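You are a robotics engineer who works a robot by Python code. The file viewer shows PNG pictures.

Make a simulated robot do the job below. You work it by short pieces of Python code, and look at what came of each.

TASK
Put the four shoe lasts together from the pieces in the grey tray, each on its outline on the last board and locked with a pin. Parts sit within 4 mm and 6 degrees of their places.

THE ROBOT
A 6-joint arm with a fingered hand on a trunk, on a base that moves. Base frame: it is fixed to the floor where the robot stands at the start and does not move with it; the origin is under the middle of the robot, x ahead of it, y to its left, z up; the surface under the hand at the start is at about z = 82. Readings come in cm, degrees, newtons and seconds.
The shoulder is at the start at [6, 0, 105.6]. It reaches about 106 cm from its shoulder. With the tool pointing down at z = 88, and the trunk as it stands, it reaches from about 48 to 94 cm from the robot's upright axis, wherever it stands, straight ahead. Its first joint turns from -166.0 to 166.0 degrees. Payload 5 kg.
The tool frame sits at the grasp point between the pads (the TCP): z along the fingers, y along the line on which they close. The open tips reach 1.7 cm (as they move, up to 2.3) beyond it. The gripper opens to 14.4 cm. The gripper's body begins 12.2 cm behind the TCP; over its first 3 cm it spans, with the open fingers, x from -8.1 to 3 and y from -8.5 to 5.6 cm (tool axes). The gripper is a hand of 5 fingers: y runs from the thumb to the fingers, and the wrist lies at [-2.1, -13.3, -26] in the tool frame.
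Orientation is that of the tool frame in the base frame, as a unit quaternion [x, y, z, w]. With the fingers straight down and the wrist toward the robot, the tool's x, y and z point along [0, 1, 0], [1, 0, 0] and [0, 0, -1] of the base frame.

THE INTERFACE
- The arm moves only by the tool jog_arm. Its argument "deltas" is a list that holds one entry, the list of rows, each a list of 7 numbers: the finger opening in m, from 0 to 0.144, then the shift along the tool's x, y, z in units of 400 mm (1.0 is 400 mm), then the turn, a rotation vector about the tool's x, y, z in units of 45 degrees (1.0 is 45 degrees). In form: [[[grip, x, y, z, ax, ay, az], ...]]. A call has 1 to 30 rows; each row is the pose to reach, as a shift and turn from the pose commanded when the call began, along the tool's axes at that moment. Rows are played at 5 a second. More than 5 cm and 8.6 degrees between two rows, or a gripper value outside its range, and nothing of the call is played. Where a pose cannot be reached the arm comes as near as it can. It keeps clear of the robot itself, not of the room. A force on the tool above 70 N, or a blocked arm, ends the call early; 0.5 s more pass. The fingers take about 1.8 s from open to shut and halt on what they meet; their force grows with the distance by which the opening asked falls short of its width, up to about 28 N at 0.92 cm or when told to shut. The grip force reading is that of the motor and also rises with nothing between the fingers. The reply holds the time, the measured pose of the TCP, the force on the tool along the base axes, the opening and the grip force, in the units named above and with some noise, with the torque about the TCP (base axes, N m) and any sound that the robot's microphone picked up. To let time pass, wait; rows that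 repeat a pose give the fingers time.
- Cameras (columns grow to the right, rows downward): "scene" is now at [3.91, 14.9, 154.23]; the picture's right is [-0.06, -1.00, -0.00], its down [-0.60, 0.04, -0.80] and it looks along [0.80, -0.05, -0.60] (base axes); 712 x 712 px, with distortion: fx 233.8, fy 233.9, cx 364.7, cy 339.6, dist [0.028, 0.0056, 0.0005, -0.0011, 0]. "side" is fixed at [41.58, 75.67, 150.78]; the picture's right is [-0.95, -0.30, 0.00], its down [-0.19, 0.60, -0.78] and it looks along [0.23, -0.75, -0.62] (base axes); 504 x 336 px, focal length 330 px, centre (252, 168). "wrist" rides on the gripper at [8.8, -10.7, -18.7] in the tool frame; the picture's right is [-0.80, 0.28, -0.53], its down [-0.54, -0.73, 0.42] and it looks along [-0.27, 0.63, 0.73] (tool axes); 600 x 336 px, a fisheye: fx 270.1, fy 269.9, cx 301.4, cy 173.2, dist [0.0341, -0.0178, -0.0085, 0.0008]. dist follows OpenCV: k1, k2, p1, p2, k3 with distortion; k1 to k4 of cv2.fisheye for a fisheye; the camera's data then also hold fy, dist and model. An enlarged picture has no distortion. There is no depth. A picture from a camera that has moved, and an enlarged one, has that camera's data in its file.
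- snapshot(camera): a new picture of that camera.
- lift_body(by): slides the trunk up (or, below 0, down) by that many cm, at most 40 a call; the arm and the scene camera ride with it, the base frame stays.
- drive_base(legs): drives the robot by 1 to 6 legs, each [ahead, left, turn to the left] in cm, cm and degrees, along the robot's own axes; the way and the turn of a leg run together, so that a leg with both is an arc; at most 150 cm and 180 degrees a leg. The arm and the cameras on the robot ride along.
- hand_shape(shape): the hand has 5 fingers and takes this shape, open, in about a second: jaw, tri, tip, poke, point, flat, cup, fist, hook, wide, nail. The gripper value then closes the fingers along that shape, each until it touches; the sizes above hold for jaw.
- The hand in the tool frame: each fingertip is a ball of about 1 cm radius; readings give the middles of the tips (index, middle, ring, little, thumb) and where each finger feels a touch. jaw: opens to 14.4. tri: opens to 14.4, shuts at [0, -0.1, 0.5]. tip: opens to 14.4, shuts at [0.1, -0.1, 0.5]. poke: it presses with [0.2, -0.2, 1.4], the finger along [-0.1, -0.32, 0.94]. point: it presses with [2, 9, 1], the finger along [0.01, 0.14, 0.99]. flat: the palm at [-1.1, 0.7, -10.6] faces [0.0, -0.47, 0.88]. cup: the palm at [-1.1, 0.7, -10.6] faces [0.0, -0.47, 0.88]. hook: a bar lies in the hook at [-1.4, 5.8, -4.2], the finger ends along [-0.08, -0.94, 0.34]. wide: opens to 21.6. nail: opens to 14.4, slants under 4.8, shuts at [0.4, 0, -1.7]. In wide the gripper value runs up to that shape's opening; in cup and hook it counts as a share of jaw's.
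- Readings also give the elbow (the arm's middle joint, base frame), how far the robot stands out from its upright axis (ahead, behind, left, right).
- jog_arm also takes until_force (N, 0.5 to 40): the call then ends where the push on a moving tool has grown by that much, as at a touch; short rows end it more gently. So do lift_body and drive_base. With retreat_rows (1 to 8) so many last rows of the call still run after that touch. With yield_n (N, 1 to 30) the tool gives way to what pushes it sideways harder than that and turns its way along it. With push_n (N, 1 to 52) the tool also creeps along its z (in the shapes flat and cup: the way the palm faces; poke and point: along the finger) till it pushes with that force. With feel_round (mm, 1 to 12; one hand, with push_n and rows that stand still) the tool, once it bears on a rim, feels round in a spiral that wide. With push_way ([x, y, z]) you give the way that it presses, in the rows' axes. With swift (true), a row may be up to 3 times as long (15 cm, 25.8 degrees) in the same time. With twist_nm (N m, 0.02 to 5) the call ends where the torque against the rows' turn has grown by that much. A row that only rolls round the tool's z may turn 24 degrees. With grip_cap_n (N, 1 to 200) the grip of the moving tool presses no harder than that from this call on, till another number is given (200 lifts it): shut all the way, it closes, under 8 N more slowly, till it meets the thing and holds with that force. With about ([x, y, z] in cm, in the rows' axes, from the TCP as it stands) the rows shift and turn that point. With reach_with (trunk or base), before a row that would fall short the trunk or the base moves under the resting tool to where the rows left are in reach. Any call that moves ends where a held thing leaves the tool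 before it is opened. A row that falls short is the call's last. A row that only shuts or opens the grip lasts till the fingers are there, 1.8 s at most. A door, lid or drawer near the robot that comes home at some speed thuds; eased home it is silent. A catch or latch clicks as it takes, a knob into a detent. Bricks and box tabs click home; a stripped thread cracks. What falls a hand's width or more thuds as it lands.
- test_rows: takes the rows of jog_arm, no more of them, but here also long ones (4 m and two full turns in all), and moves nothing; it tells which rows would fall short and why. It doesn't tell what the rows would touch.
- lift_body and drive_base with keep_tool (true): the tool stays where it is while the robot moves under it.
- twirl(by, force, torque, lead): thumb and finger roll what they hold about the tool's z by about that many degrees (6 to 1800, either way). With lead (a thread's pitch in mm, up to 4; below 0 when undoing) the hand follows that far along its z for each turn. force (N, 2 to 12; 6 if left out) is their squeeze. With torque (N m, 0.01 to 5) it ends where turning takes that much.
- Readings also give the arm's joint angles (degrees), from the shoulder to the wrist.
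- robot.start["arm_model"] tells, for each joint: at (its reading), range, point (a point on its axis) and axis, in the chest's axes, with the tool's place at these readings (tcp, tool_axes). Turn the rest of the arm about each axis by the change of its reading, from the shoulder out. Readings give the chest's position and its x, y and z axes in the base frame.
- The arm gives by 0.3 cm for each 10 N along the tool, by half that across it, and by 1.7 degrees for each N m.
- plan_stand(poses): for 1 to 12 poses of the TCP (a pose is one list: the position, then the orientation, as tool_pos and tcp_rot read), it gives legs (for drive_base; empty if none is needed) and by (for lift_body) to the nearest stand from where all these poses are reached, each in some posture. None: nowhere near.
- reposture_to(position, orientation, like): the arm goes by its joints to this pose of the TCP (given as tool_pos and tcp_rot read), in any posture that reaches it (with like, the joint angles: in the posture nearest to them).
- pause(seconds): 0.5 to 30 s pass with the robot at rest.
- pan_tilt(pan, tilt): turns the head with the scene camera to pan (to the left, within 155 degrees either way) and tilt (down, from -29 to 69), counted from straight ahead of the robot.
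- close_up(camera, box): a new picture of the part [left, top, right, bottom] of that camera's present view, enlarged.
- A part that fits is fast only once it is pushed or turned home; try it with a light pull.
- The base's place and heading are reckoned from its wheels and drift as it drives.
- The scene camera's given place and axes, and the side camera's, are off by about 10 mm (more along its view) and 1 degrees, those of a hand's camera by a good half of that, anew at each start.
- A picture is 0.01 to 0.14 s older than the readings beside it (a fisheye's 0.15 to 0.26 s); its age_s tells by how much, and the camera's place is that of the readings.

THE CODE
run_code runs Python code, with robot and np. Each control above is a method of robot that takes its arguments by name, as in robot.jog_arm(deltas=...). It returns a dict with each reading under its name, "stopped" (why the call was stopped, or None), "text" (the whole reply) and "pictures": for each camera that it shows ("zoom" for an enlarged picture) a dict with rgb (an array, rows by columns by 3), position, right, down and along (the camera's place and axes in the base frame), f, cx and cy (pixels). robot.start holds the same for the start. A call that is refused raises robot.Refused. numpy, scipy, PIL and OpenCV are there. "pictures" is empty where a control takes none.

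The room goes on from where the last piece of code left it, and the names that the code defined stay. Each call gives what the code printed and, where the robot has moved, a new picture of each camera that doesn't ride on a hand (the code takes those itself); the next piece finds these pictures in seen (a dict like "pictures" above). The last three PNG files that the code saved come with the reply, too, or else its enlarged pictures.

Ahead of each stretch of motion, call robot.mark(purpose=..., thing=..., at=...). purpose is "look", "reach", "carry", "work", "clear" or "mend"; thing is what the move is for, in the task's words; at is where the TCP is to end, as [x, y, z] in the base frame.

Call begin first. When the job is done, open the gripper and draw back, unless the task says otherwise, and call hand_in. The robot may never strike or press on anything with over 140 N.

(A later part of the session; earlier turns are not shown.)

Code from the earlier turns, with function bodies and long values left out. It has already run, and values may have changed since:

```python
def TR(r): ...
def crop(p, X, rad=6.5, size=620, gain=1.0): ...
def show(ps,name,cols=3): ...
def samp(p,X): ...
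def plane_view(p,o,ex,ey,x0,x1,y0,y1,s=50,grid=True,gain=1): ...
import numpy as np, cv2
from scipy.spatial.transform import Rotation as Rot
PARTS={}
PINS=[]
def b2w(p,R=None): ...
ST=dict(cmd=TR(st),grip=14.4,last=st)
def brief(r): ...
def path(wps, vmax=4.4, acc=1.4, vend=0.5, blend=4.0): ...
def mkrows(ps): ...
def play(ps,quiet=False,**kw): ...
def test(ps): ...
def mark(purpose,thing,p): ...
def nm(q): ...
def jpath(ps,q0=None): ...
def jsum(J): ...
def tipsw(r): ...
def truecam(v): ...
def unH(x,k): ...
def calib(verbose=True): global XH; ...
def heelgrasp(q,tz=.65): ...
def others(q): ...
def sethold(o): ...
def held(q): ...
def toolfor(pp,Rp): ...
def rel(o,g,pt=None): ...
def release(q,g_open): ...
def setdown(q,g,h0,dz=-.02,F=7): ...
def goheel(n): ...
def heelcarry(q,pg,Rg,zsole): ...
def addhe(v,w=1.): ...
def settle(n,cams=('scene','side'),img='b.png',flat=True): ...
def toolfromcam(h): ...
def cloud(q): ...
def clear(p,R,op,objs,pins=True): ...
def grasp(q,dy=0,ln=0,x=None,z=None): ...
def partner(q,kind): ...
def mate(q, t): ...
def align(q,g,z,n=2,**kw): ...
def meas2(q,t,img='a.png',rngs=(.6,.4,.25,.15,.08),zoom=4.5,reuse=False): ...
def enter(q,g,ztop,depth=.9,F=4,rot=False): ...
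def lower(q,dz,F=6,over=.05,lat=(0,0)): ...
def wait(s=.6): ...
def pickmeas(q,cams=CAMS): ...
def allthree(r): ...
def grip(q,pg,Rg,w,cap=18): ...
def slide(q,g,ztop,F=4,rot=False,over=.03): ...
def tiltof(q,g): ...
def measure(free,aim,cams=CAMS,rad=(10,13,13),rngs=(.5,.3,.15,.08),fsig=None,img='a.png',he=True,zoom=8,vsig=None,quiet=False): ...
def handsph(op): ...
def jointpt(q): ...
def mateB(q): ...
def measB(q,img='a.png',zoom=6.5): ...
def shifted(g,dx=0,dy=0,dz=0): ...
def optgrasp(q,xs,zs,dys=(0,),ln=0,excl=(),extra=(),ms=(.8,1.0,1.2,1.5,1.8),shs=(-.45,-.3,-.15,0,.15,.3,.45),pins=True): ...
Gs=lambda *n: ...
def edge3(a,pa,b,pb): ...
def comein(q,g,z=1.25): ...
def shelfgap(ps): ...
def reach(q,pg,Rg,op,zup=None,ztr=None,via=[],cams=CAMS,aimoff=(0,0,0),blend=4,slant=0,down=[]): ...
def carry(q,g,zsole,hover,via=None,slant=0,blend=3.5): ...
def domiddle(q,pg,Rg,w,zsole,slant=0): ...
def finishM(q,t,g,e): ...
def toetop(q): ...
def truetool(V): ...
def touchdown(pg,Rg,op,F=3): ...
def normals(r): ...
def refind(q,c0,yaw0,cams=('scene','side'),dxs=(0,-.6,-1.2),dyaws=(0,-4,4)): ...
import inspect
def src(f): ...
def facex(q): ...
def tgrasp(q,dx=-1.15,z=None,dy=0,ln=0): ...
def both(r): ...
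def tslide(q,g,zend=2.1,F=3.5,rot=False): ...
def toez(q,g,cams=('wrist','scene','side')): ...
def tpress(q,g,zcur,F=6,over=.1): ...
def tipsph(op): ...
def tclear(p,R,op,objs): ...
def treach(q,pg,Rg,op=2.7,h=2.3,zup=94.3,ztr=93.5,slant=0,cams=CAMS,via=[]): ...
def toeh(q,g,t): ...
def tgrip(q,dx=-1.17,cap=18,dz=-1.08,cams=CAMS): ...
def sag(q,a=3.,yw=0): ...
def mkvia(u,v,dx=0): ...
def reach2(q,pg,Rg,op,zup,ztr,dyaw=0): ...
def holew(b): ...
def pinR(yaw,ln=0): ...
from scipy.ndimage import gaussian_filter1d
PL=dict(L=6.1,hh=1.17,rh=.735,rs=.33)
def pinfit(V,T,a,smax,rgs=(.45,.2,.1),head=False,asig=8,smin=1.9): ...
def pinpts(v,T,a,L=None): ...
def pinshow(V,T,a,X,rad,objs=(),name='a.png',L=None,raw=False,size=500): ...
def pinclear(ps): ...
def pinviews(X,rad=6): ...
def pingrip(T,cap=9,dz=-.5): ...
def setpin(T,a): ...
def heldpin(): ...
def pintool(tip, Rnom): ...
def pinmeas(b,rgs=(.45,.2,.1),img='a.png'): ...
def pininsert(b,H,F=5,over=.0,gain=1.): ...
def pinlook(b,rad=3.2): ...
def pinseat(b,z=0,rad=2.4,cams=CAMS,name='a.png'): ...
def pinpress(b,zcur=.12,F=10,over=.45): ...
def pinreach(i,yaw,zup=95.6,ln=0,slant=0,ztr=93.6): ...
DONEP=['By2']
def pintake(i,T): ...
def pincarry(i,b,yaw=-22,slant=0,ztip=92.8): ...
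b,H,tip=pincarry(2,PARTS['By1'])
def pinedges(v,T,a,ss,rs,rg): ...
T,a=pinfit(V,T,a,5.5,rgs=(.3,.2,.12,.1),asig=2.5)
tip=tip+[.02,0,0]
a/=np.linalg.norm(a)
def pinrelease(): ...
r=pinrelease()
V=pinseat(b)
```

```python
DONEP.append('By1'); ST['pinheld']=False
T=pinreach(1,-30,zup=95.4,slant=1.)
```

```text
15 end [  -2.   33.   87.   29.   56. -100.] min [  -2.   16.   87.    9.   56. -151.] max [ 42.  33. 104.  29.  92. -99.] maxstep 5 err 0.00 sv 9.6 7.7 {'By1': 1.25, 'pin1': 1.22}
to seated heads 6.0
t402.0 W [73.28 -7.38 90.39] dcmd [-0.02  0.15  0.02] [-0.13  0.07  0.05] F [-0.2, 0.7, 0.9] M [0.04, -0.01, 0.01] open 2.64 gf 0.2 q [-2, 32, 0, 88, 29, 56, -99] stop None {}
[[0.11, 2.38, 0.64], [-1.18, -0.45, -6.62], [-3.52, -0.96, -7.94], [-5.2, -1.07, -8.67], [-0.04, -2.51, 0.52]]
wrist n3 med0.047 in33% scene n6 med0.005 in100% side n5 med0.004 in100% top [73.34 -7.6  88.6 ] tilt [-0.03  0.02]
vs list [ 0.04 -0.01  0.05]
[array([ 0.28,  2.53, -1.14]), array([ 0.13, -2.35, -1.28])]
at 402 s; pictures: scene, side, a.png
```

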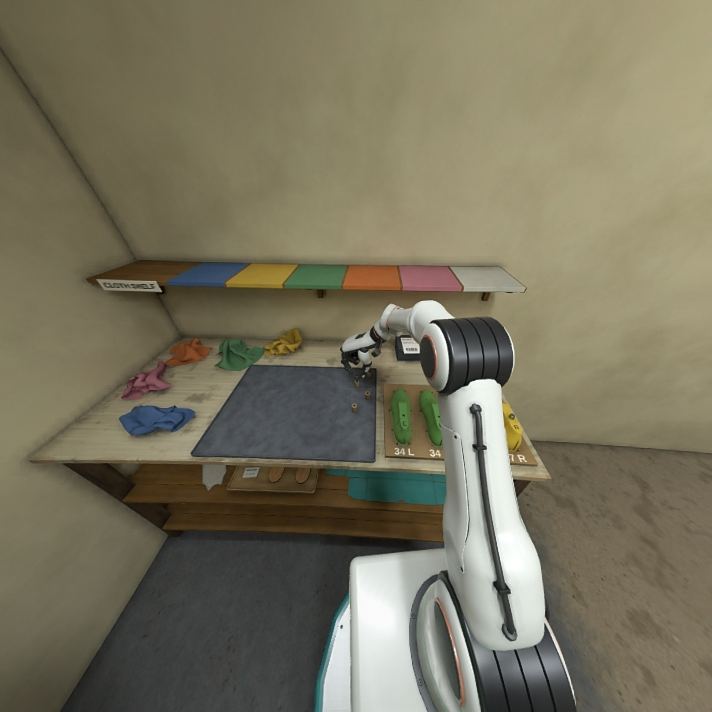

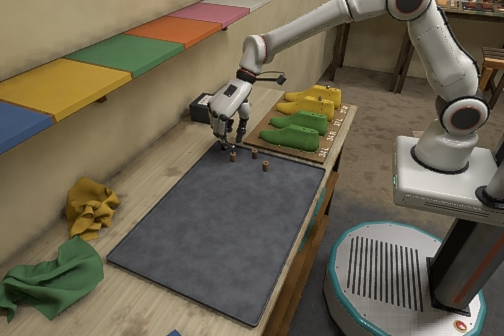

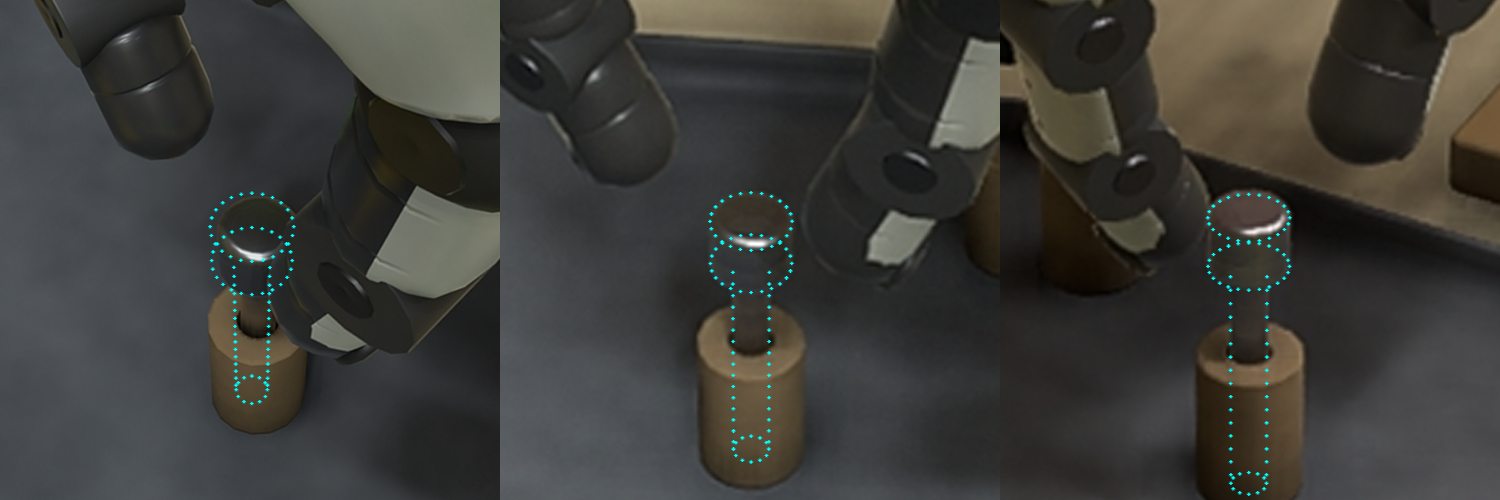

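```python
def pingrip(T,cap=9,dz=-.5):
    r=ST['last']; pc,Rc=b2w(*ST['cmd']); tw=tipsw(r); mid=(tw[0]+tw[4])/2; dc=b2w(*TR(r))[0]-pc
    D=T+[0,0,dz]-mid; D[:2]+=(dc[:2]-[.13,-.12])*.75; op=ST['grip']; print('D',D.round(2))
    ps=[(pc+np.r_[D[:2]*a_,D[2]*b_],Rc,op) for a_,b_ in ((.6,.15),(1,.45),(1,.8),(1,1))]+[(pc+D,Rc,0)]
    mark('reach','pin',pc+D); r=play(ps,grip_cap_n=cap)
    if not both(r) or r['grasp_force']<cap*.8: r=wait(.5); brief(r)
    print(r['fingertips']); normals(r); return r
def pintake(i,T):
    c=PINS[i]; T=T.copy(); T[:2]=(T[:2]+c[:2])/2; Rc=b2w(*ST['cmd'])[1]
    r=pingrip(T+Rc[:,1]*.08,dz=-.52); tw=tipsw(r); T2=np.r_[((tw[0]+tw[4])/2)[:2],88.6]; print('pinch centre vs pin',(T2-T).round(2))
    setpin(np.r_[(T2[:2]+T[:2])/2,88.6],np.array([0,0,1.])); return r
r=pintake(1,T); assert both(r)
V=pinviews(np.r_[PINS[1][:2],87.5]); show([crop(v,v['aim'],4,500,1.2) for v in V],'b.png',3)
ST['pinheld']=True
b,H,tip=pincarry(1,PARTS['Bg1'],slant=2,ztip=92.2)
```

```text
D [ 0.04  0.1  -1.73]
t404.5 W [73.2  -7.38 88.59] dcmd [-0.13  0.05 -0.06] [-0.13  0.07  0.05] F [0.5, 0.5, -0.5] M [-0.01, 0.0, 0.0] open 1.0 gf 9.1 q [-2, 33, 0, 88, 30, 54, -101] stop None {'touch': [[-0.05, 0.7, 0.6], None, None, None, [-0.16, -0.64, 0.39]]}
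[[0.14, 1.42, 0.66], [-1.2, -0.57, -7.6], [-3.54, -0.94, -8.63], [-5.06, -1.0, -9.4], [-0.06, -1.63, 0.36]]
0 down -5 plan -15 len 0.75
4 down 2 plan -6 len 1.00
pinch centre vs pin [-0.21  0.14  0.  ]
16 end [  32.    7.  113.   14.   86. -141.] min [  -2.    6.   87.   13.   54. -141.] max [ 32.  33. 113.  30.  86. -98.] maxstep 6 err 0.01 sv 9.5 7.3 tip clearance [7.6, 8.3, 9.9, 11.0, 7.8, 4.5, 2.2, 3.3, 3.1, 1.6, 1.3] 0.79 steps [0.7, 0.8, 1.0, 1.0, 3.0, 3.6, 4.3, 4.4, 4.4, 4.4, 4.4, 3.9, 2.7, 1.6, 0.5]
t408.1 W [ 50.7  -32.46  97.59] dcmd [-0.18  0.08  0.12] [-0.02  0.04 -0.08] F [0.2, 0.2, -0.5] M [-0.01, 0.0, -0.01] open 0.66 gf 9.3 q [31, 6, 0, 113, 14, 86, -140] stop None {'touch': [[-0.08, 0.66, 0.59], None, None, None, [-0.14, -0.7, 0.53]]}
t408.6 W [ 50.7  -32.48  97.6 ] dcmd [-0.18  0.06  0.13] [-0.11  0.17 -0.08] F [0.2, 0.3, -0.4] M [-0.01, -0.02, -0.01] open 0.66 gf 8.8 q [31, 6, 0, 112, 14, 86, -140] stop None {'touch': [[0.02, 0.66, 0.55], None, None, None, [-0.13, -0.71, 0.5]]}
wrist:Bg1 n42 med0.007 in88% | scene:Bg1 n61 med0.011 in84% | side:Bg1 n50 med0.009 in90% | wrist:fixed n330 med0.010 d=[ 0.05 -0.02 -0.02  0.02  0.1  -0.  ] | scene:fixed n391 med0.014 d=[-0.17  0.21  0.31  0.28 -0.1  -0.03] | side:fixed n409 med0.014 d=[ 0.   -0.   -0.02  0.02  0.   -0.  ]
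block d=[ 0.094 -0.019 -0.004] rot=[-0.    0.   -0.47]
wrist n5 med0.026 in80% scene n13 med0.016 in76% side n13 med0.017 in76% top [ 50.9  -32.57  97.43] tilt [-0.28  3.32]
TIP-HOLE [-0.033 -0.238  0.714]
at 409 s; pictures: scene, side, b.png, a.png
```

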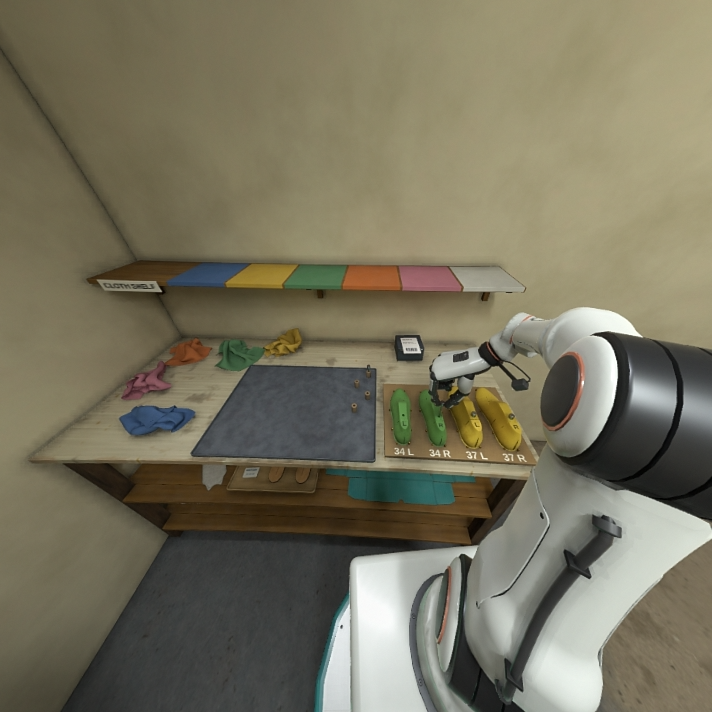

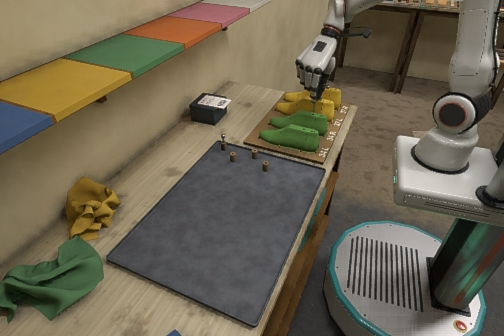

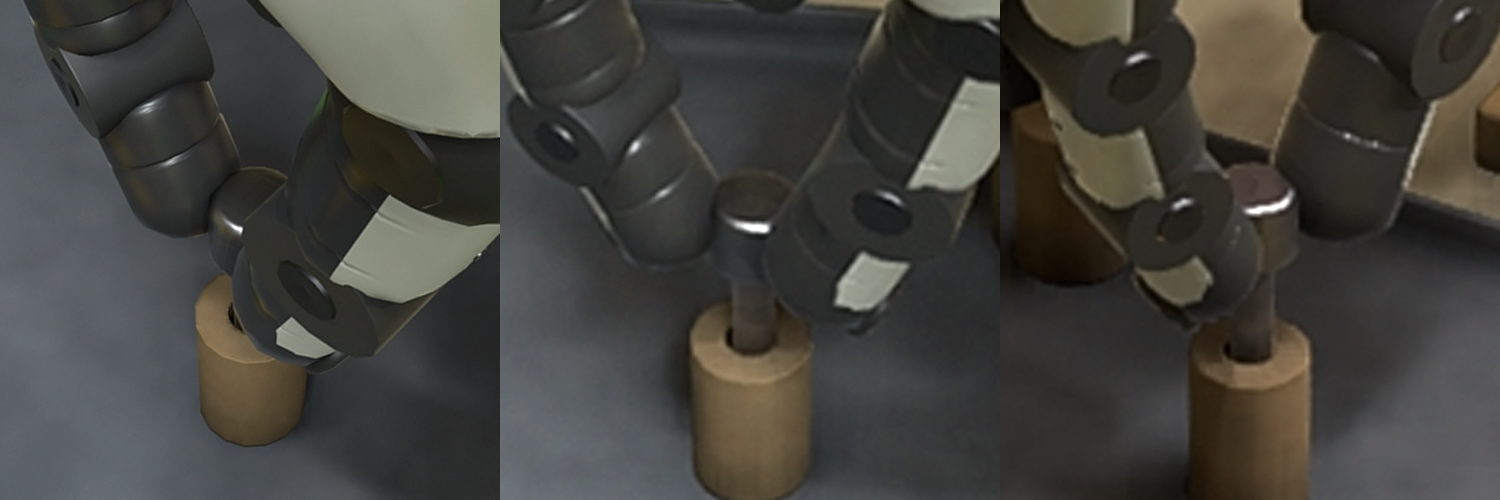

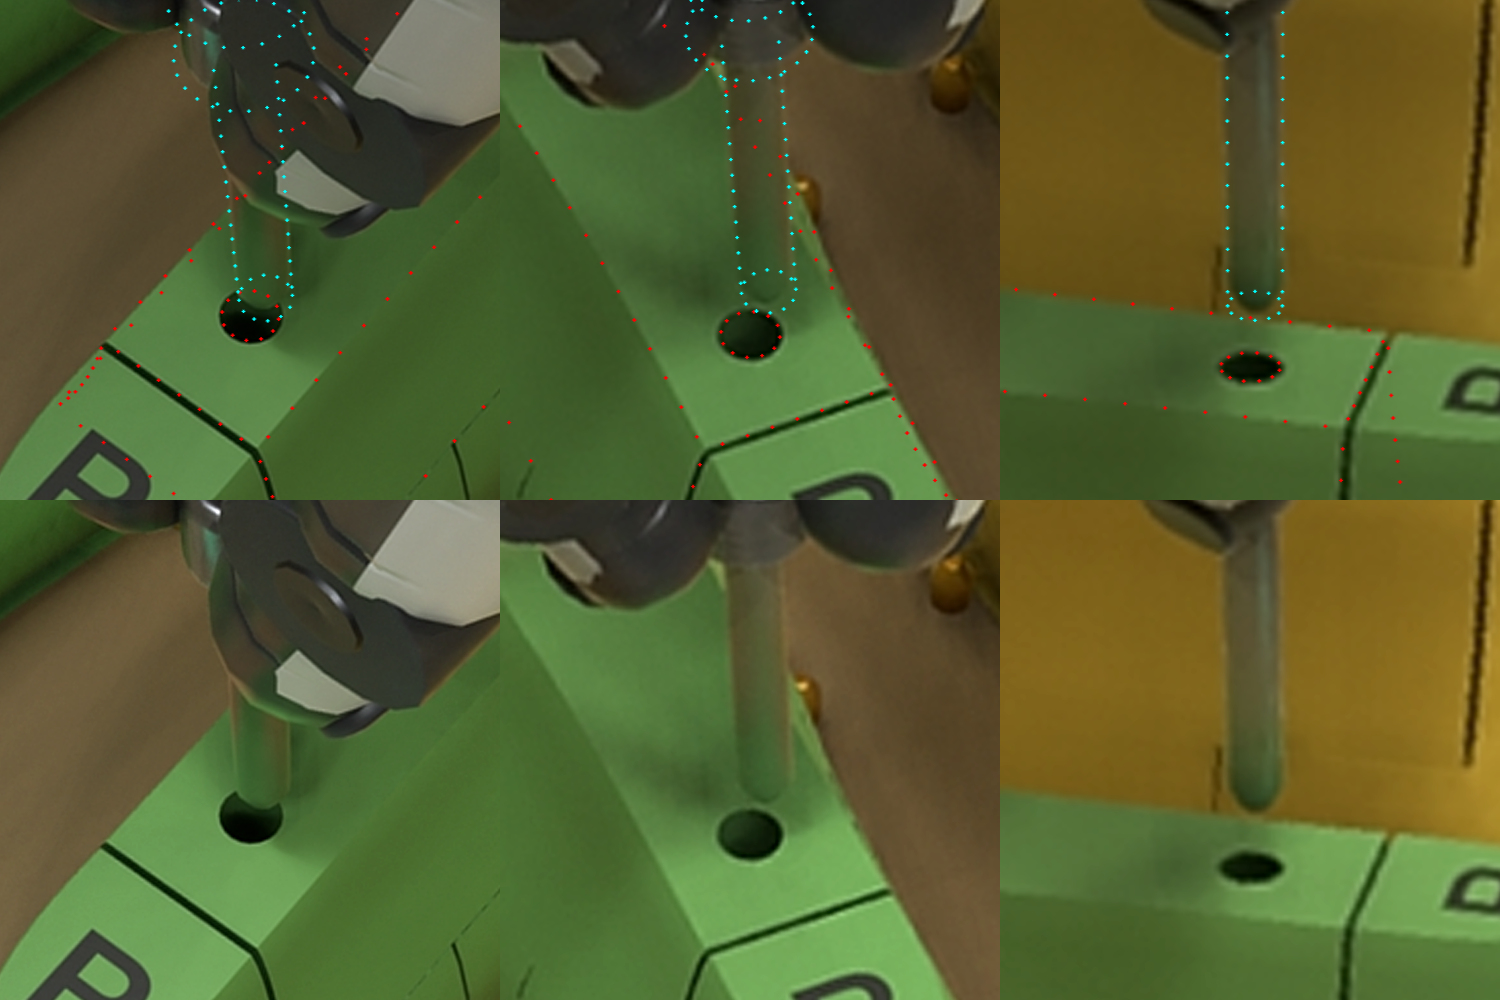

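```python
V=ST['V']; T,a=heldpin(); tip=T-a*PL['L']; a=np.array([0,np.radians(1.2),1.]); a/=np.linalg.norm(a); T=tip+[0,.04,.14]+a*PL['L']
T,a=pinfit(V,T,a,5.5,rgs=(.12,.1,.08),asig=2.); tip=T-a*PL['L']; print((tip-H).round(3),(T-H).round(3)); pinshow(V,T,a,H+[0,0,2.2],3.6,[b],'a.png')
for v in V: print(v['cam'],[(float(round(s,1)),float(round((X-(T-a*s))@n,2))) for s,X,n,w,_ in pinedges(v,T,a,np.arange(5.5,1.8,-.3),[.33]*13,.2)])
```

```text
wrist n5 med0.016 in80% scene n13 med0.022 in84% side n12 med0.023 in58% top [ 50.9  -32.57  97.58] tilt [-0.3   3.27]
[-0.028 -0.239  0.863] [-0.06   0.109  6.953]
wrist [(5.5, -0.01), (5.2, -0.01), (4.9, -0.02), (4.6, -0.02), (4.3, -0.09)]
scene [(5.5, 0.0), (5.2, 0.01), (4.6, -0.19), (4.3, 0.02), (4.0, -0.03), (3.7, -0.01), (3.4, 0.03), (3.1, 0.03), (2.8, 0.03), (2.5, -0.02), (2.2, -0.02), (1.9, 0.0)]
side [(5.5, 0.06), (5.2, -0.03), (4.9, -0.03), (4.6, -0.02), (4.3, -0.02), (4.0, -0.01), (3.7, -0.01), (3.4, 0.0), (3.1, 0.0), (2.8, 0.05), (2.5, -0.02), (2.2, 0.04), (1.9, -0.1)]
at 409 s; pictures: a.png
```

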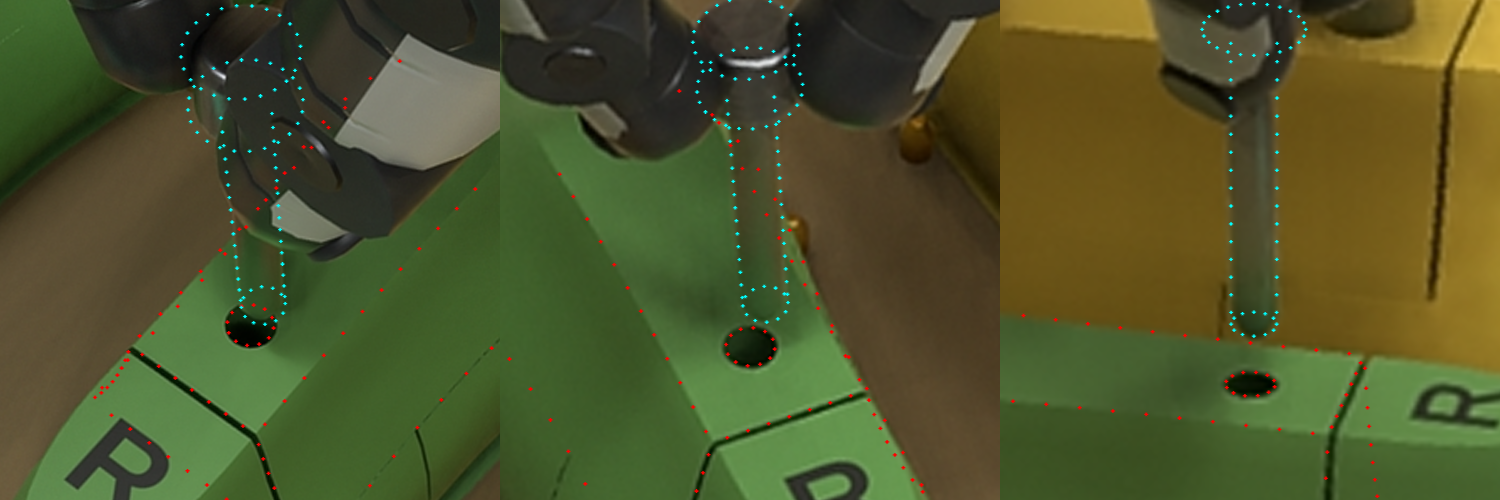

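```python
ims=[]
for v in V:
    n=np.cross([0,0,1.],H-v['position']); n/=-np.linalg.norm(n); im=plane_view(v,H,n,np.array([0,0,1.]),-1.5,1.5,-.8,7.6,s=110,grid=False)
    im=cv2.resize(im,(500,im.shape[0])); f=im.astype(float); lo,hi=np.percentile(f,1,axis=(0,1)),np.percentile(f,99,axis=(0,1)); im=np.clip((f-lo)/(hi-lo)*255,0,255).astype(np.uint8).copy()
    for x in (-.33,0,.33):
        for y in range(0,im.shape[0],22): cv2.circle(im,(int(250+x*500/3),y),1,(255,0,0),-1)
    ims.append(im); print(v['cam'],n.round(2))
show(ims,'a.png',3)
```

```text
wrist [ 0.51 -0.86 -0.  ]
scene [-0.51 -0.86  0.  ]
side [-1.   -0.09  0.  ]
at 409 s; pictures: a.png
```

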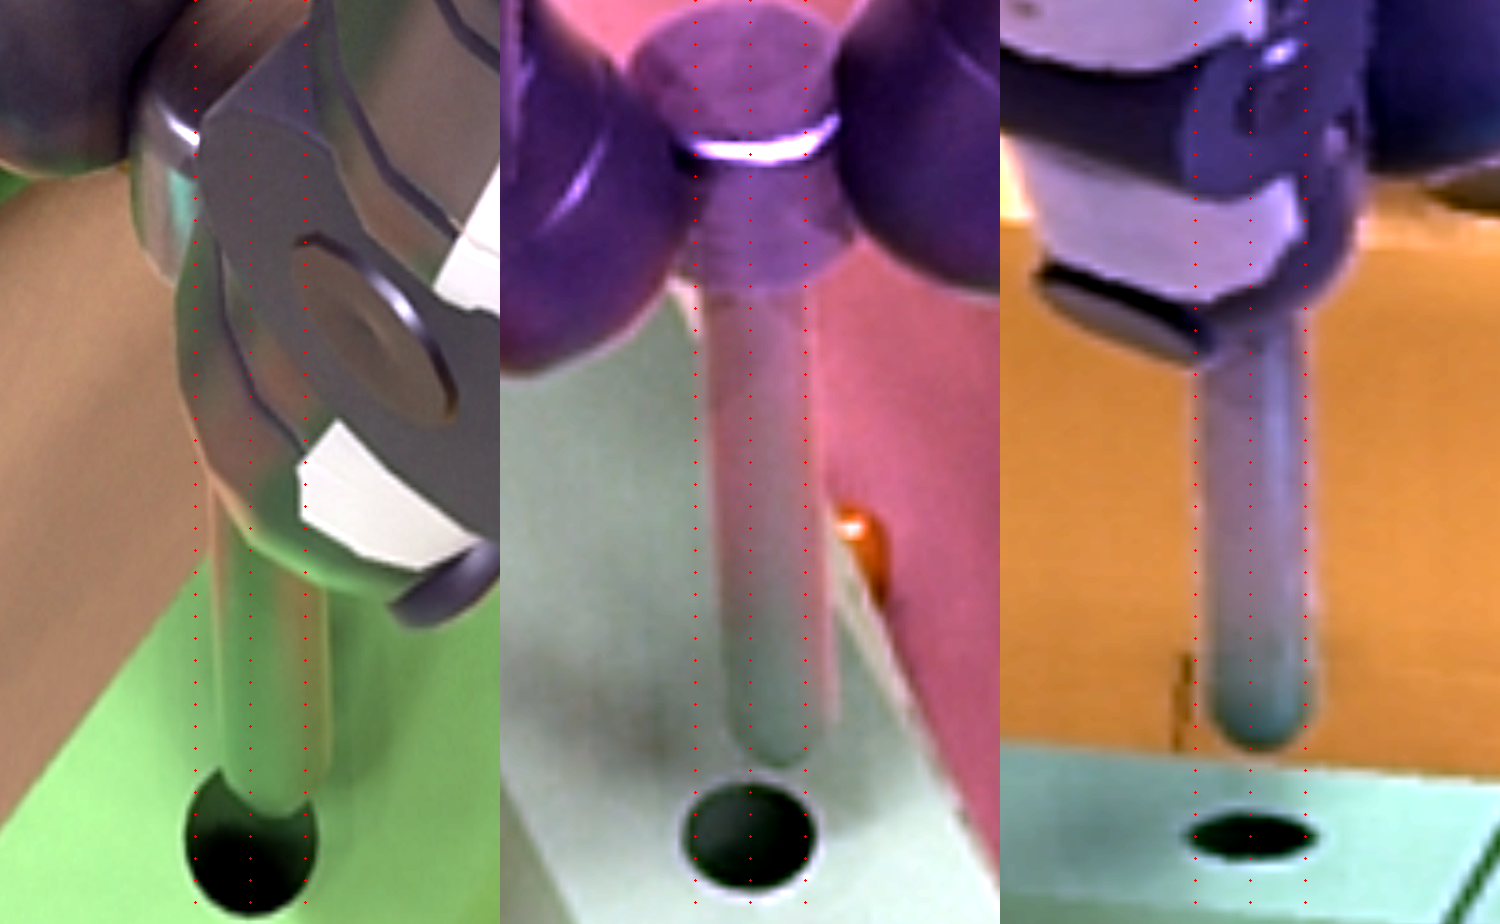

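```python
def pinview(V,H,name='c.png'):
    ims=[]
    for v in V:
        n=np.cross([0,0,1.],H-v['position']); n/=-np.linalg.norm(n); im=plane_view(v,H,n,np.array([0,0,1.]),-1.5,1.5,-.8,6.6,s=100,grid=False)
        im=cv2.resize(im,(450,im.shape[0])); f=im.astype(float); lo,hi=np.percentile(f,1,axis=(0,1)),np.percentile(f,99,axis=(0,1)); im=np.clip((f-lo)/(hi-lo)*255,0,255).astype(np.uint8).copy()
        for x in (-.33,0,.33):
            for y in range(10,im.shape[0],25): cv2.circle(im,(int(225+x*150),y),1,(255,0,0),-1)
        ims.append(im); print(v['cam'],n.round(2),end=' ')
    show(ims,name,3)
def pinalign(H,z=.35):
    p0,R0=b2w(*ST['cmd']); p1,R1=pintool(H+[0,0,z],R0); mark('carry','pin',p1-[0,0,z+4.9])
    r=play([((p0+p1)/2,Rot.from_matrix([R0,R1]).mean().as_matrix(),0),(p1,R1,0)],until_force=3,quiet=True); r=wait(.5); brief(r); return r
a=np.array([np.radians(1.0),np.radians(1.8),1.]); a/=np.linalg.norm(a); setpin(H+[-.06,-.2,.86]+a*PL['L'],a); PARTS[b.name]=b
r=pinalign(H); b,H,tip=pinmeas(b,rgs=(.25,.15,.1),img='a.png'); pinview(ST['V'],H,'a.png')
```

```text
t410.8 W [ 50.78 -32.59  96.92] dcmd [-0.06 -0.07 -0.05] [-0.24  0.15  0.04] F [-0.4, -0.4, -0.8] M [0.0, 0.01, 0.03] open 0.66 gf 8.8 q [32, 7, 0, 113, 15, 86, -143] stop None {'touch': [[-0.05, 0.71, 0.51], None, None, None, [-0.15, -0.7, 0.5]]}
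wrist:Bg1 n43 med0.008 in95% | scene:Bg1 n58 med0.012 in81% | side:Bg1 n47 med0.008 in94% | wrist:fixed n318 med0.009 d=[-0.06 -0.07 -0.04  0.07  0.05 -0.01] | scene:fixed n390 med0.013 d=[-0.17  0.2   0.32  0.29 -0.09 -0.03] | side:fixed n396 med0.015 d=[ 0.   -0.   -0.02  0.02  0.   -0.  ]
block d=[ 0.002 -0.002 -0.005] rot=[0.   0.   0.05]
wrist n6 med0.025 in66% scene n13 med0.011 in84% side n13 med0.015 in84% top [ 50.95 -32.43  97.08] tilt [-0.54  2.18]
TIP-HOLE [0.041 0.023 0.36 ]
wrist [ 0.52 -0.85 -0.  ] scene [-0.51 -0.86  0.  ] side [-1.   -0.09  0.  ]
at 411 s; pictures: scene, side, a.png
```

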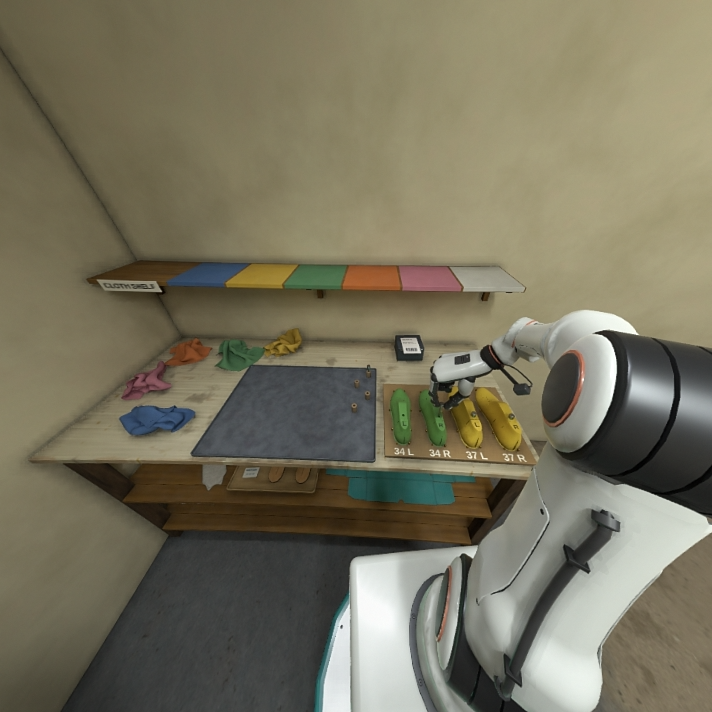

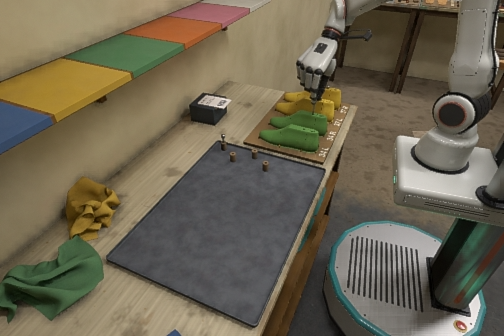

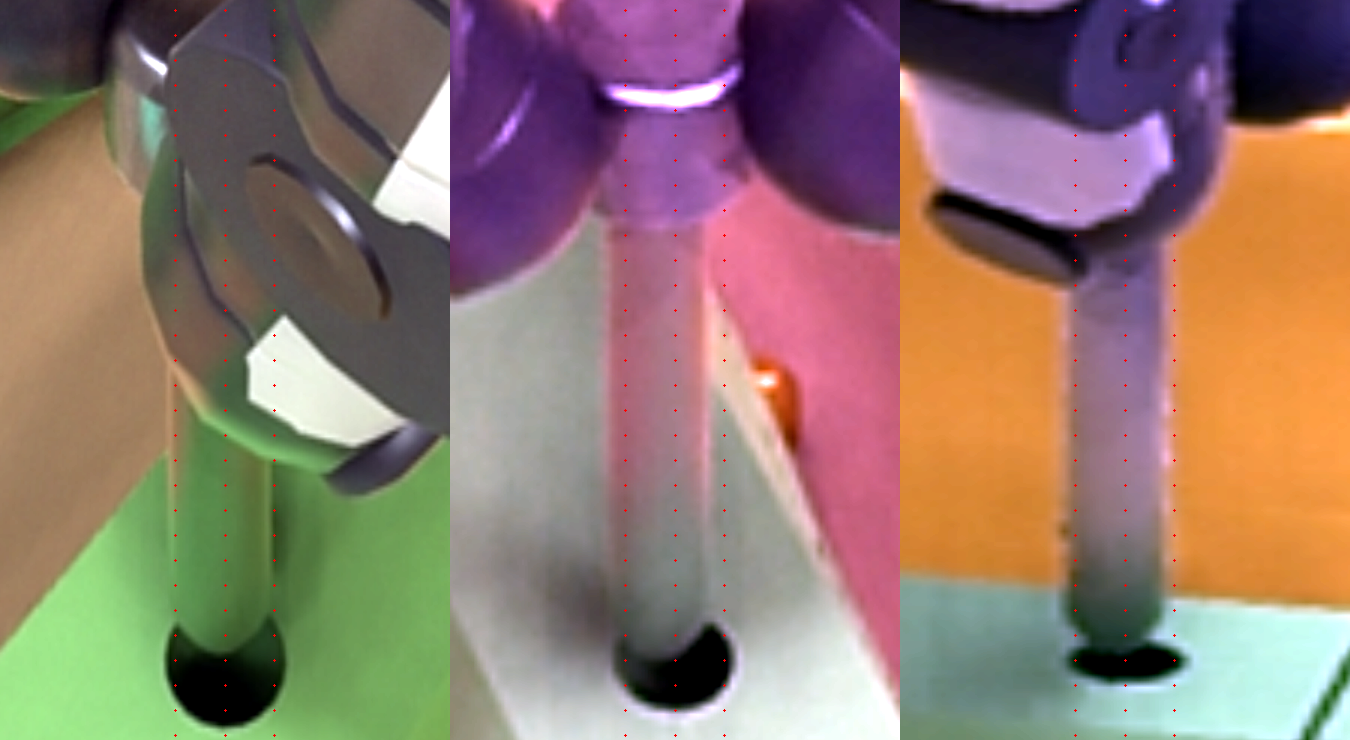

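```python
a=np.array([0,0,1.]); setpin(H+[.06,.07,.33]+a*PL['L'],a); PARTS[b.name]=b; ST['z0']=b2w(*TR(ST['last']))[0][2]
r=pininsert(b,H,over=-.12); print(r['fingertips']); V=pinlook(b)
```

```text
t414.5 W [ 50.67 -32.71  91.88] dcmd [-0.11 -0.12  0.05] [-0.24  0.15  0.04] F [-1.2, -0.4, 3.0] M [-0.03, 0.03, -0.02] open 0.65 gf 9.1 q [32, 11, 0, 116, 19, 80, -145] stop None {'touch': [[-0.06, 0.7, 0.74], None, None, None, [-0.18, -0.81, 0.67]]}
depth about 4.71 of 4.93 []
[[0.25, 1.36, 0.6], [-1.24, -0.27, -8.27], [-3.61, -0.6, -9.24], [-5.26, -0.74, -10.0], [0.03, -1.64, 0.35]]
at 414 s; pictures: scene, side, a.png
```

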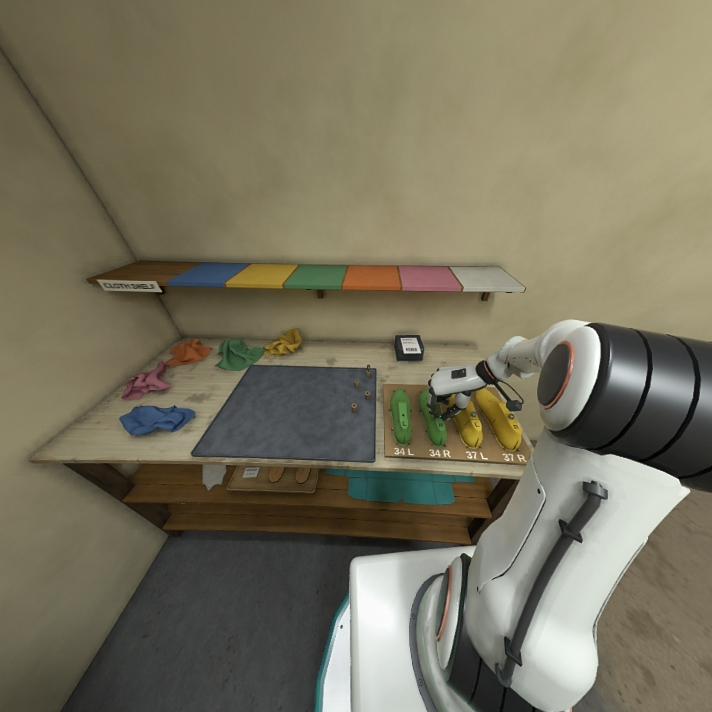

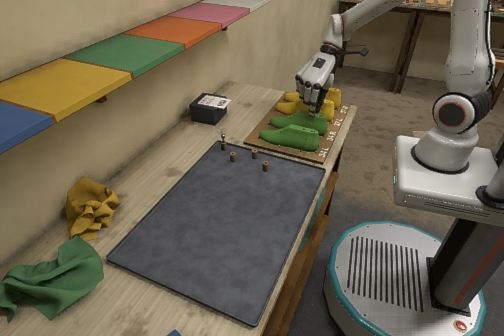

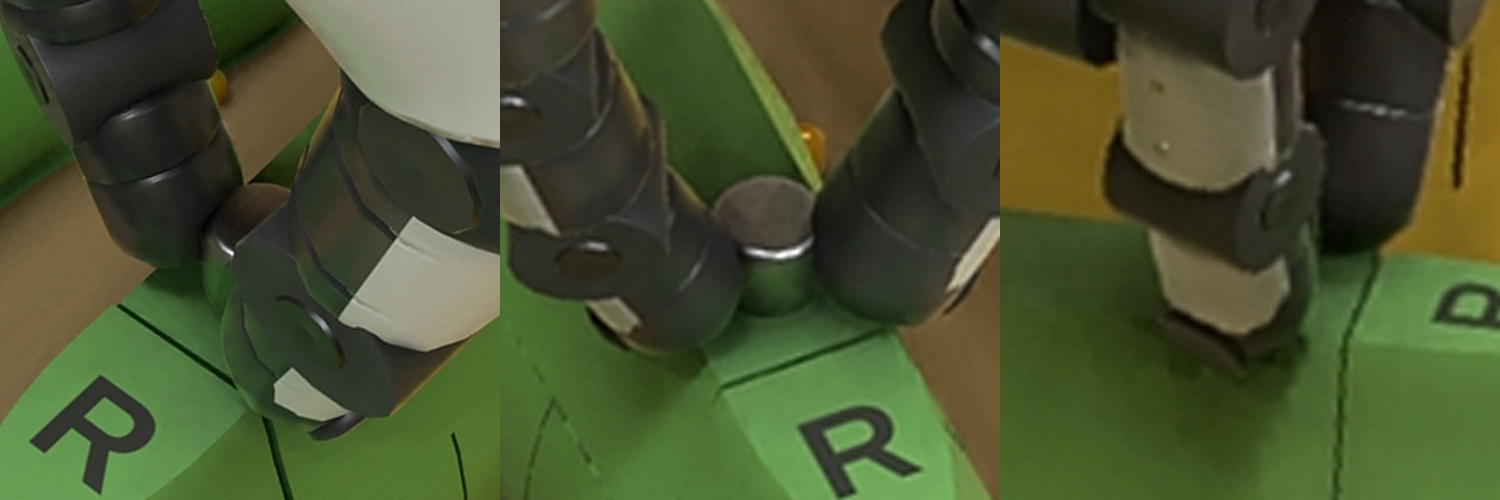

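```python
r=pinrelease(); V=pinseat(b)
```

```text
t416.0 W [ 50.75 -32.69  91.76] dcmd [-0.03 -0.1  -0.07] [-0.24  0.15  0.04] F [-0.4, 0.2, -0.4] M [-0.02, 0.01, 0.0] open 2.91 gf 0.0 q [32, 11, 0, 116, 20, 80, -146] stop None {}
[[0.15, 2.58, 0.63], [-1.3, -0.65, -6.87], [-3.44, -0.98, -8.25], [-5.19, -1.2, -8.91], [0.16, -2.49, 0.44]]
block d=[-0.089 -0.03  -0.016] rot=[-0.01 -0.01  0.27]
at 416 s; pictures: scene, side, a.png
```

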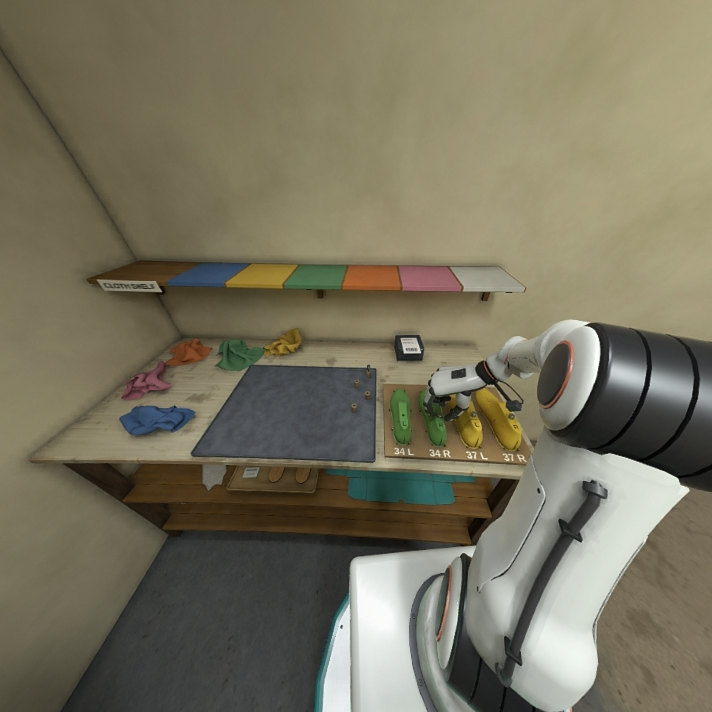

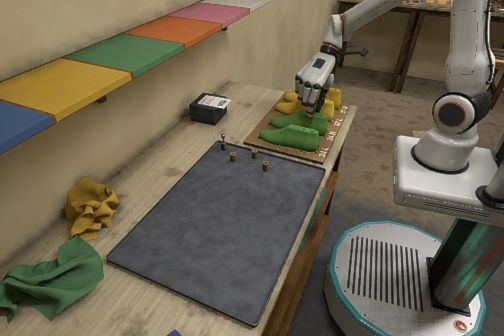

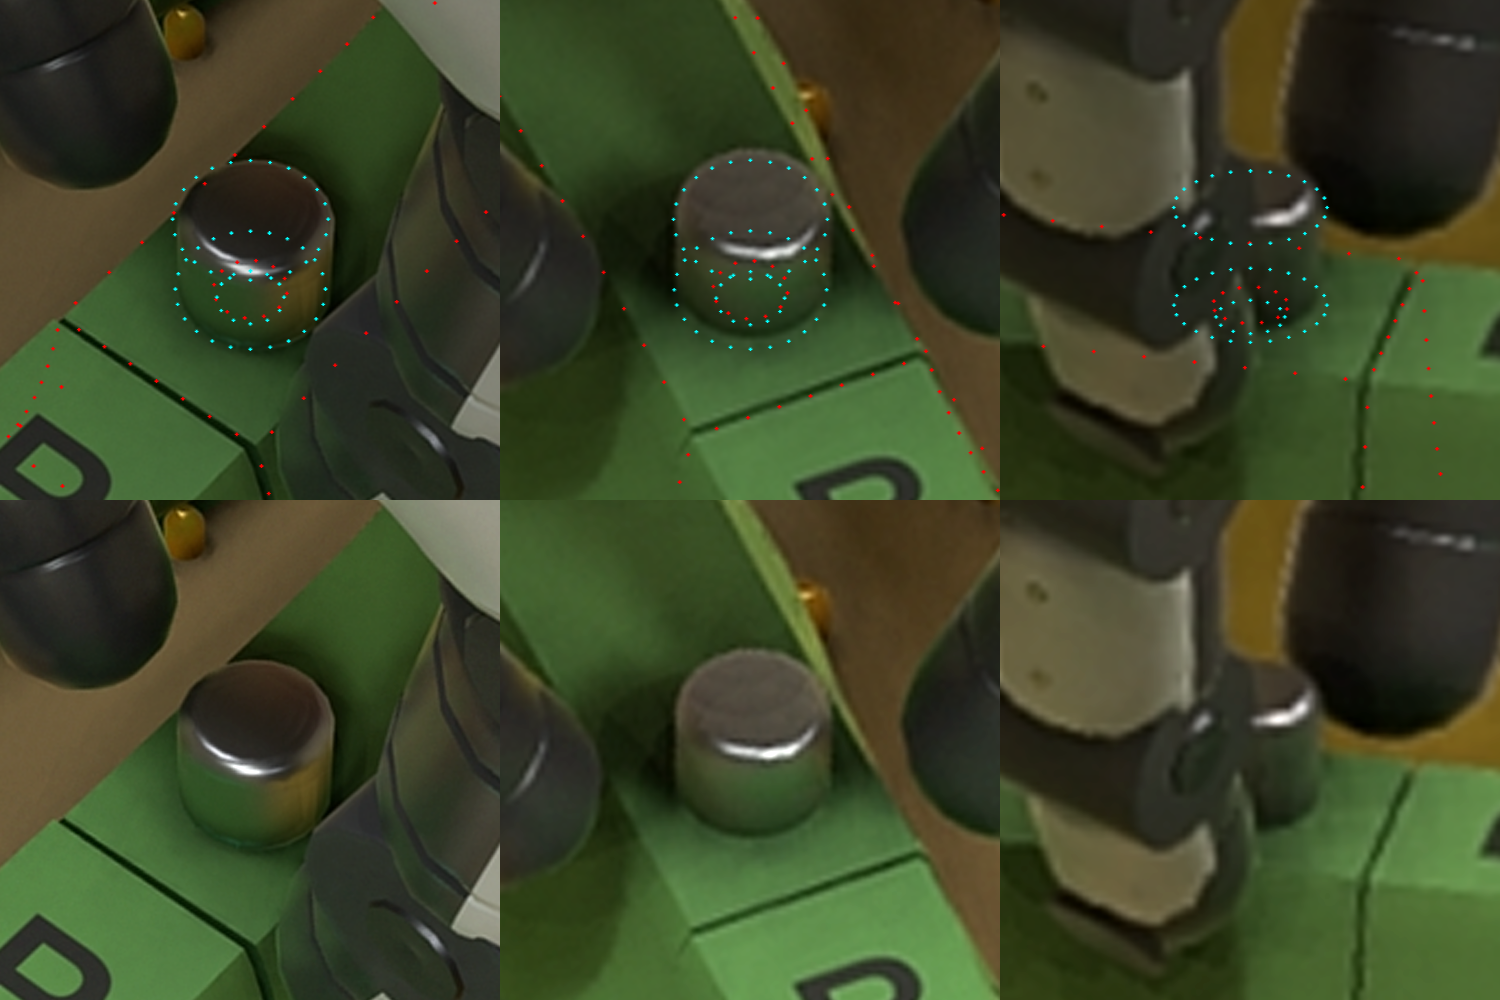

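```python
DONEP.append('Bg1'); ST['pinheld']=False
T=pinreach(0,-48,zup=95.,slant=1.5,ztr=93.3)
```

```text
13 end [  1.  35.  83.  27.  47. -82.] min [   1.   10.   83.   18.   47. -145.] max [ 33.  35. 115.  30.  82. -81.] maxstep 8 err 0.00 sv 8.5 5.8 {'HgR': 1.12, 'Bg1': 0.97, 'pin0': 1.24}
to seated heads 5.4
t419.8 W [ 78.51 -12.77  90.35] dcmd [-0.04  0.03 -0.02] [-0.12 -0.17  0.02] F [-0.2, -0.6, 0.2] M [0.05, 0.0, 0.0] open 2.87 gf 0.0 q [1, 34, 0, 84, 28, 47, -82] stop None {}
[[0.15, 2.58, 0.63], [-1.21, -0.62, -6.72], [-3.48, -0.96, -7.76], [-5.15, -1.2, -8.76], [0.16, -2.49, 0.44]]
wrist n3 med0.013 in66% scene n6 med0.010 in66% side n6 med0.001 in100% top [ 78.67 -12.89  88.6 ] tilt [ 0.03 -0.01]
vs list [ 0.08 -0.04  0.06]
[array([ 0.33,  2.54, -1.12]), array([ 0.34, -2.53, -1.31])]
at 420 s; pictures: scene, side, a.png
```

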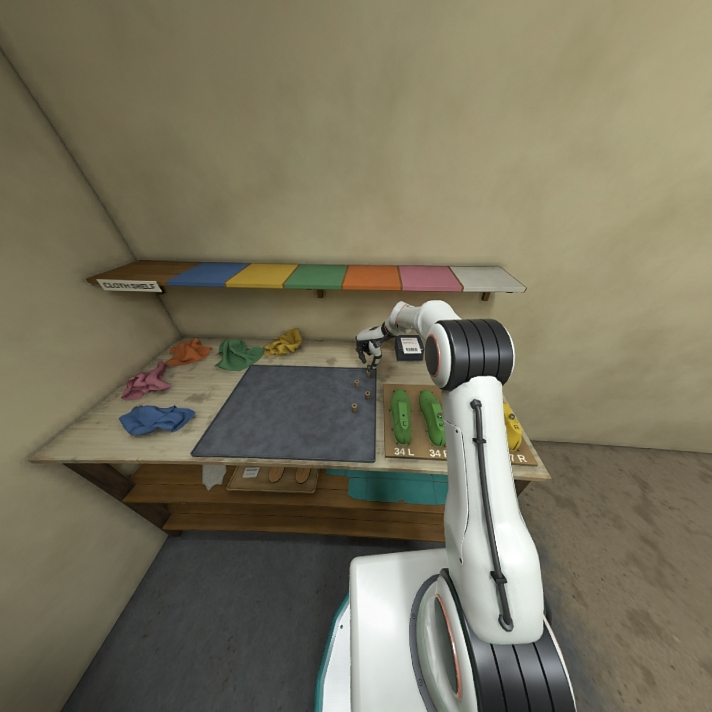

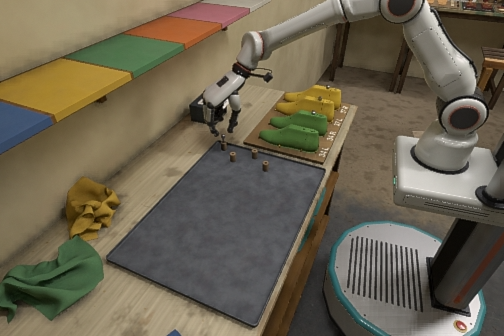

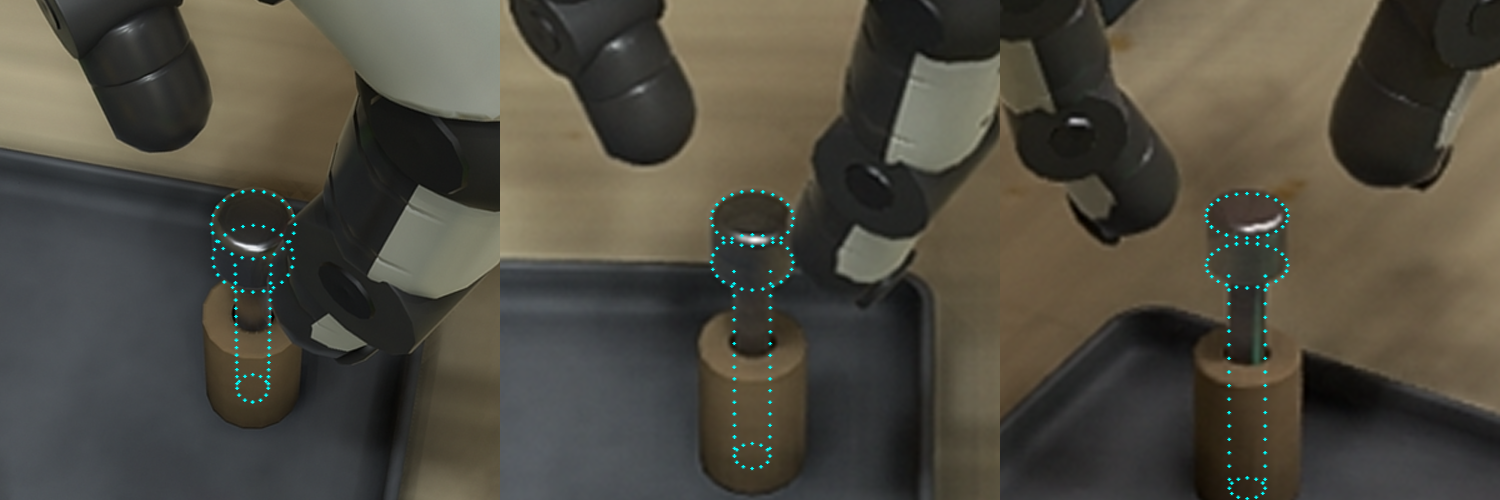

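```python
exec(inspect.getsource(pingrip).replace('[.13,-.12]','[0.,-.03]'))
PINS[0]=T.copy(); r=pintake(0,T); assert both(r)
V=pinviews(np.r_[T[:2],87.5]); show([crop(v,v['aim'],4,500,1.2) for v in V],'b.png',3)
ST['pinheld']=True
b,H,tip=pincarry(0,PARTS['Bg2'],yaw=-20,slant=4,ztip=91.9); pinview(ST['V'],H,'a.png')
```

```text
D [ 0.25 -0.16 -1.73]
t422.3 W [ 78.63 -13.11  88.66] dcmd [-0.17 -0.15  0.03] [-0.12 -0.17  0.02] F [-0.2, 1.0, 0.4] M [0.03, -0.03, 0.0] open 1.22 gf 8.8 q [2, 36, 0, 84, 30, 45, -84] stop None {'touch': [[0.07, 0.86, 0.61], None, None, None, [-0.05, -0.63, 0.37]]}
[[0.23, 1.47, 0.48], [-1.21, -0.57, -7.25], [-3.45, -1.08, -8.55], [-5.05, -1.06, -9.31], [-0.03, -1.47, 0.32]]
0 down 12 plan -15 len 0.64
4 down 3 plan -1 len 0.84
pinch centre vs pin [-0.1  -0.15  0.  ]
15 end [  17.    2.  117.   20.   77. -129.] min [   1.    2.   82.   20.   46. -129.] max [ 17.  36. 117.  29.  77. -79.] maxstep 10 err 0.01 sv 8.3 5.1 tip clearance [14.4, 13.8, 12.9, 11.2, 8.8, 6.5, 3.6, 1.7, 1.4, 1.2] 0.8 steps [0.7, 0.8, 1.0, 1.0, 2.8, 3.3, 4.0, 4.0, 4.1, 4.1, 3.6, 2.5, 1.5, 0.4]
t426.3 W [ 52.33 -21.42  97.53] dcmd [-0.1   0.05  0.06] [-0.25  0.08 -0.32] F [0.2, 0.4, 0.3] M [0.02, 0.0, -0.03] open 0.99 gf 8.6 q [17, 2, 0, 117, 20, 76, -128] stop None {'touch': [[0.12, 0.75, 0.59], None, None, None, [0.04, -0.7, 0.42]]}
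t426.8 W [ 52.33 -21.43  97.53] dcmd [-0.1   0.04  0.06] [-0.27 -0.04 -0.32] F [0.2, 0.0, -0.5] M [0.0, 0.0, 0.0] open 0.99 gf 8.9 q [17, 2, 0, 117, 20, 76, -128] stop None {'touch': [[0.14, 0.87, 0.61], None, None, None, [0.03, -0.76, 0.37]]}
wrist:Bg2 n54 med0.015 in78% | scene:Bg2 n54 med0.014 in91% | side:Bg2 n48 med0.009 in85% | wrist:fixed n213 med0.011 d=[ 0.02 -0.05 -0.11 -0.44  0.09  0.07] | scene:fixed n254 med0.015 d=[-0.    0.16  0.14  0.16  0.11 -0.08] | side:fixed n334 med0.016 d=[-0.01 -0.   -0.02  0.01 -0.   -0.  ]
block d=[-0.038  0.016 -0.001] rot=[0.02 0.   0.05]
wrist n6 med0.016 in100% scene n13 med0.012 in92% side n13 med0.002 in100% top [ 52.25 -21.49  97.43] tilt [-0.51  1.34]
TIP-HOLE [-0.013 -0.062  0.703]
wrist [ 0.54 -0.84 -0.  ] scene [-0.33 -0.95  0.  ] side [-0.99 -0.12  0.  ]
at 427 s; pictures: scene, side, b.png, a.png
```

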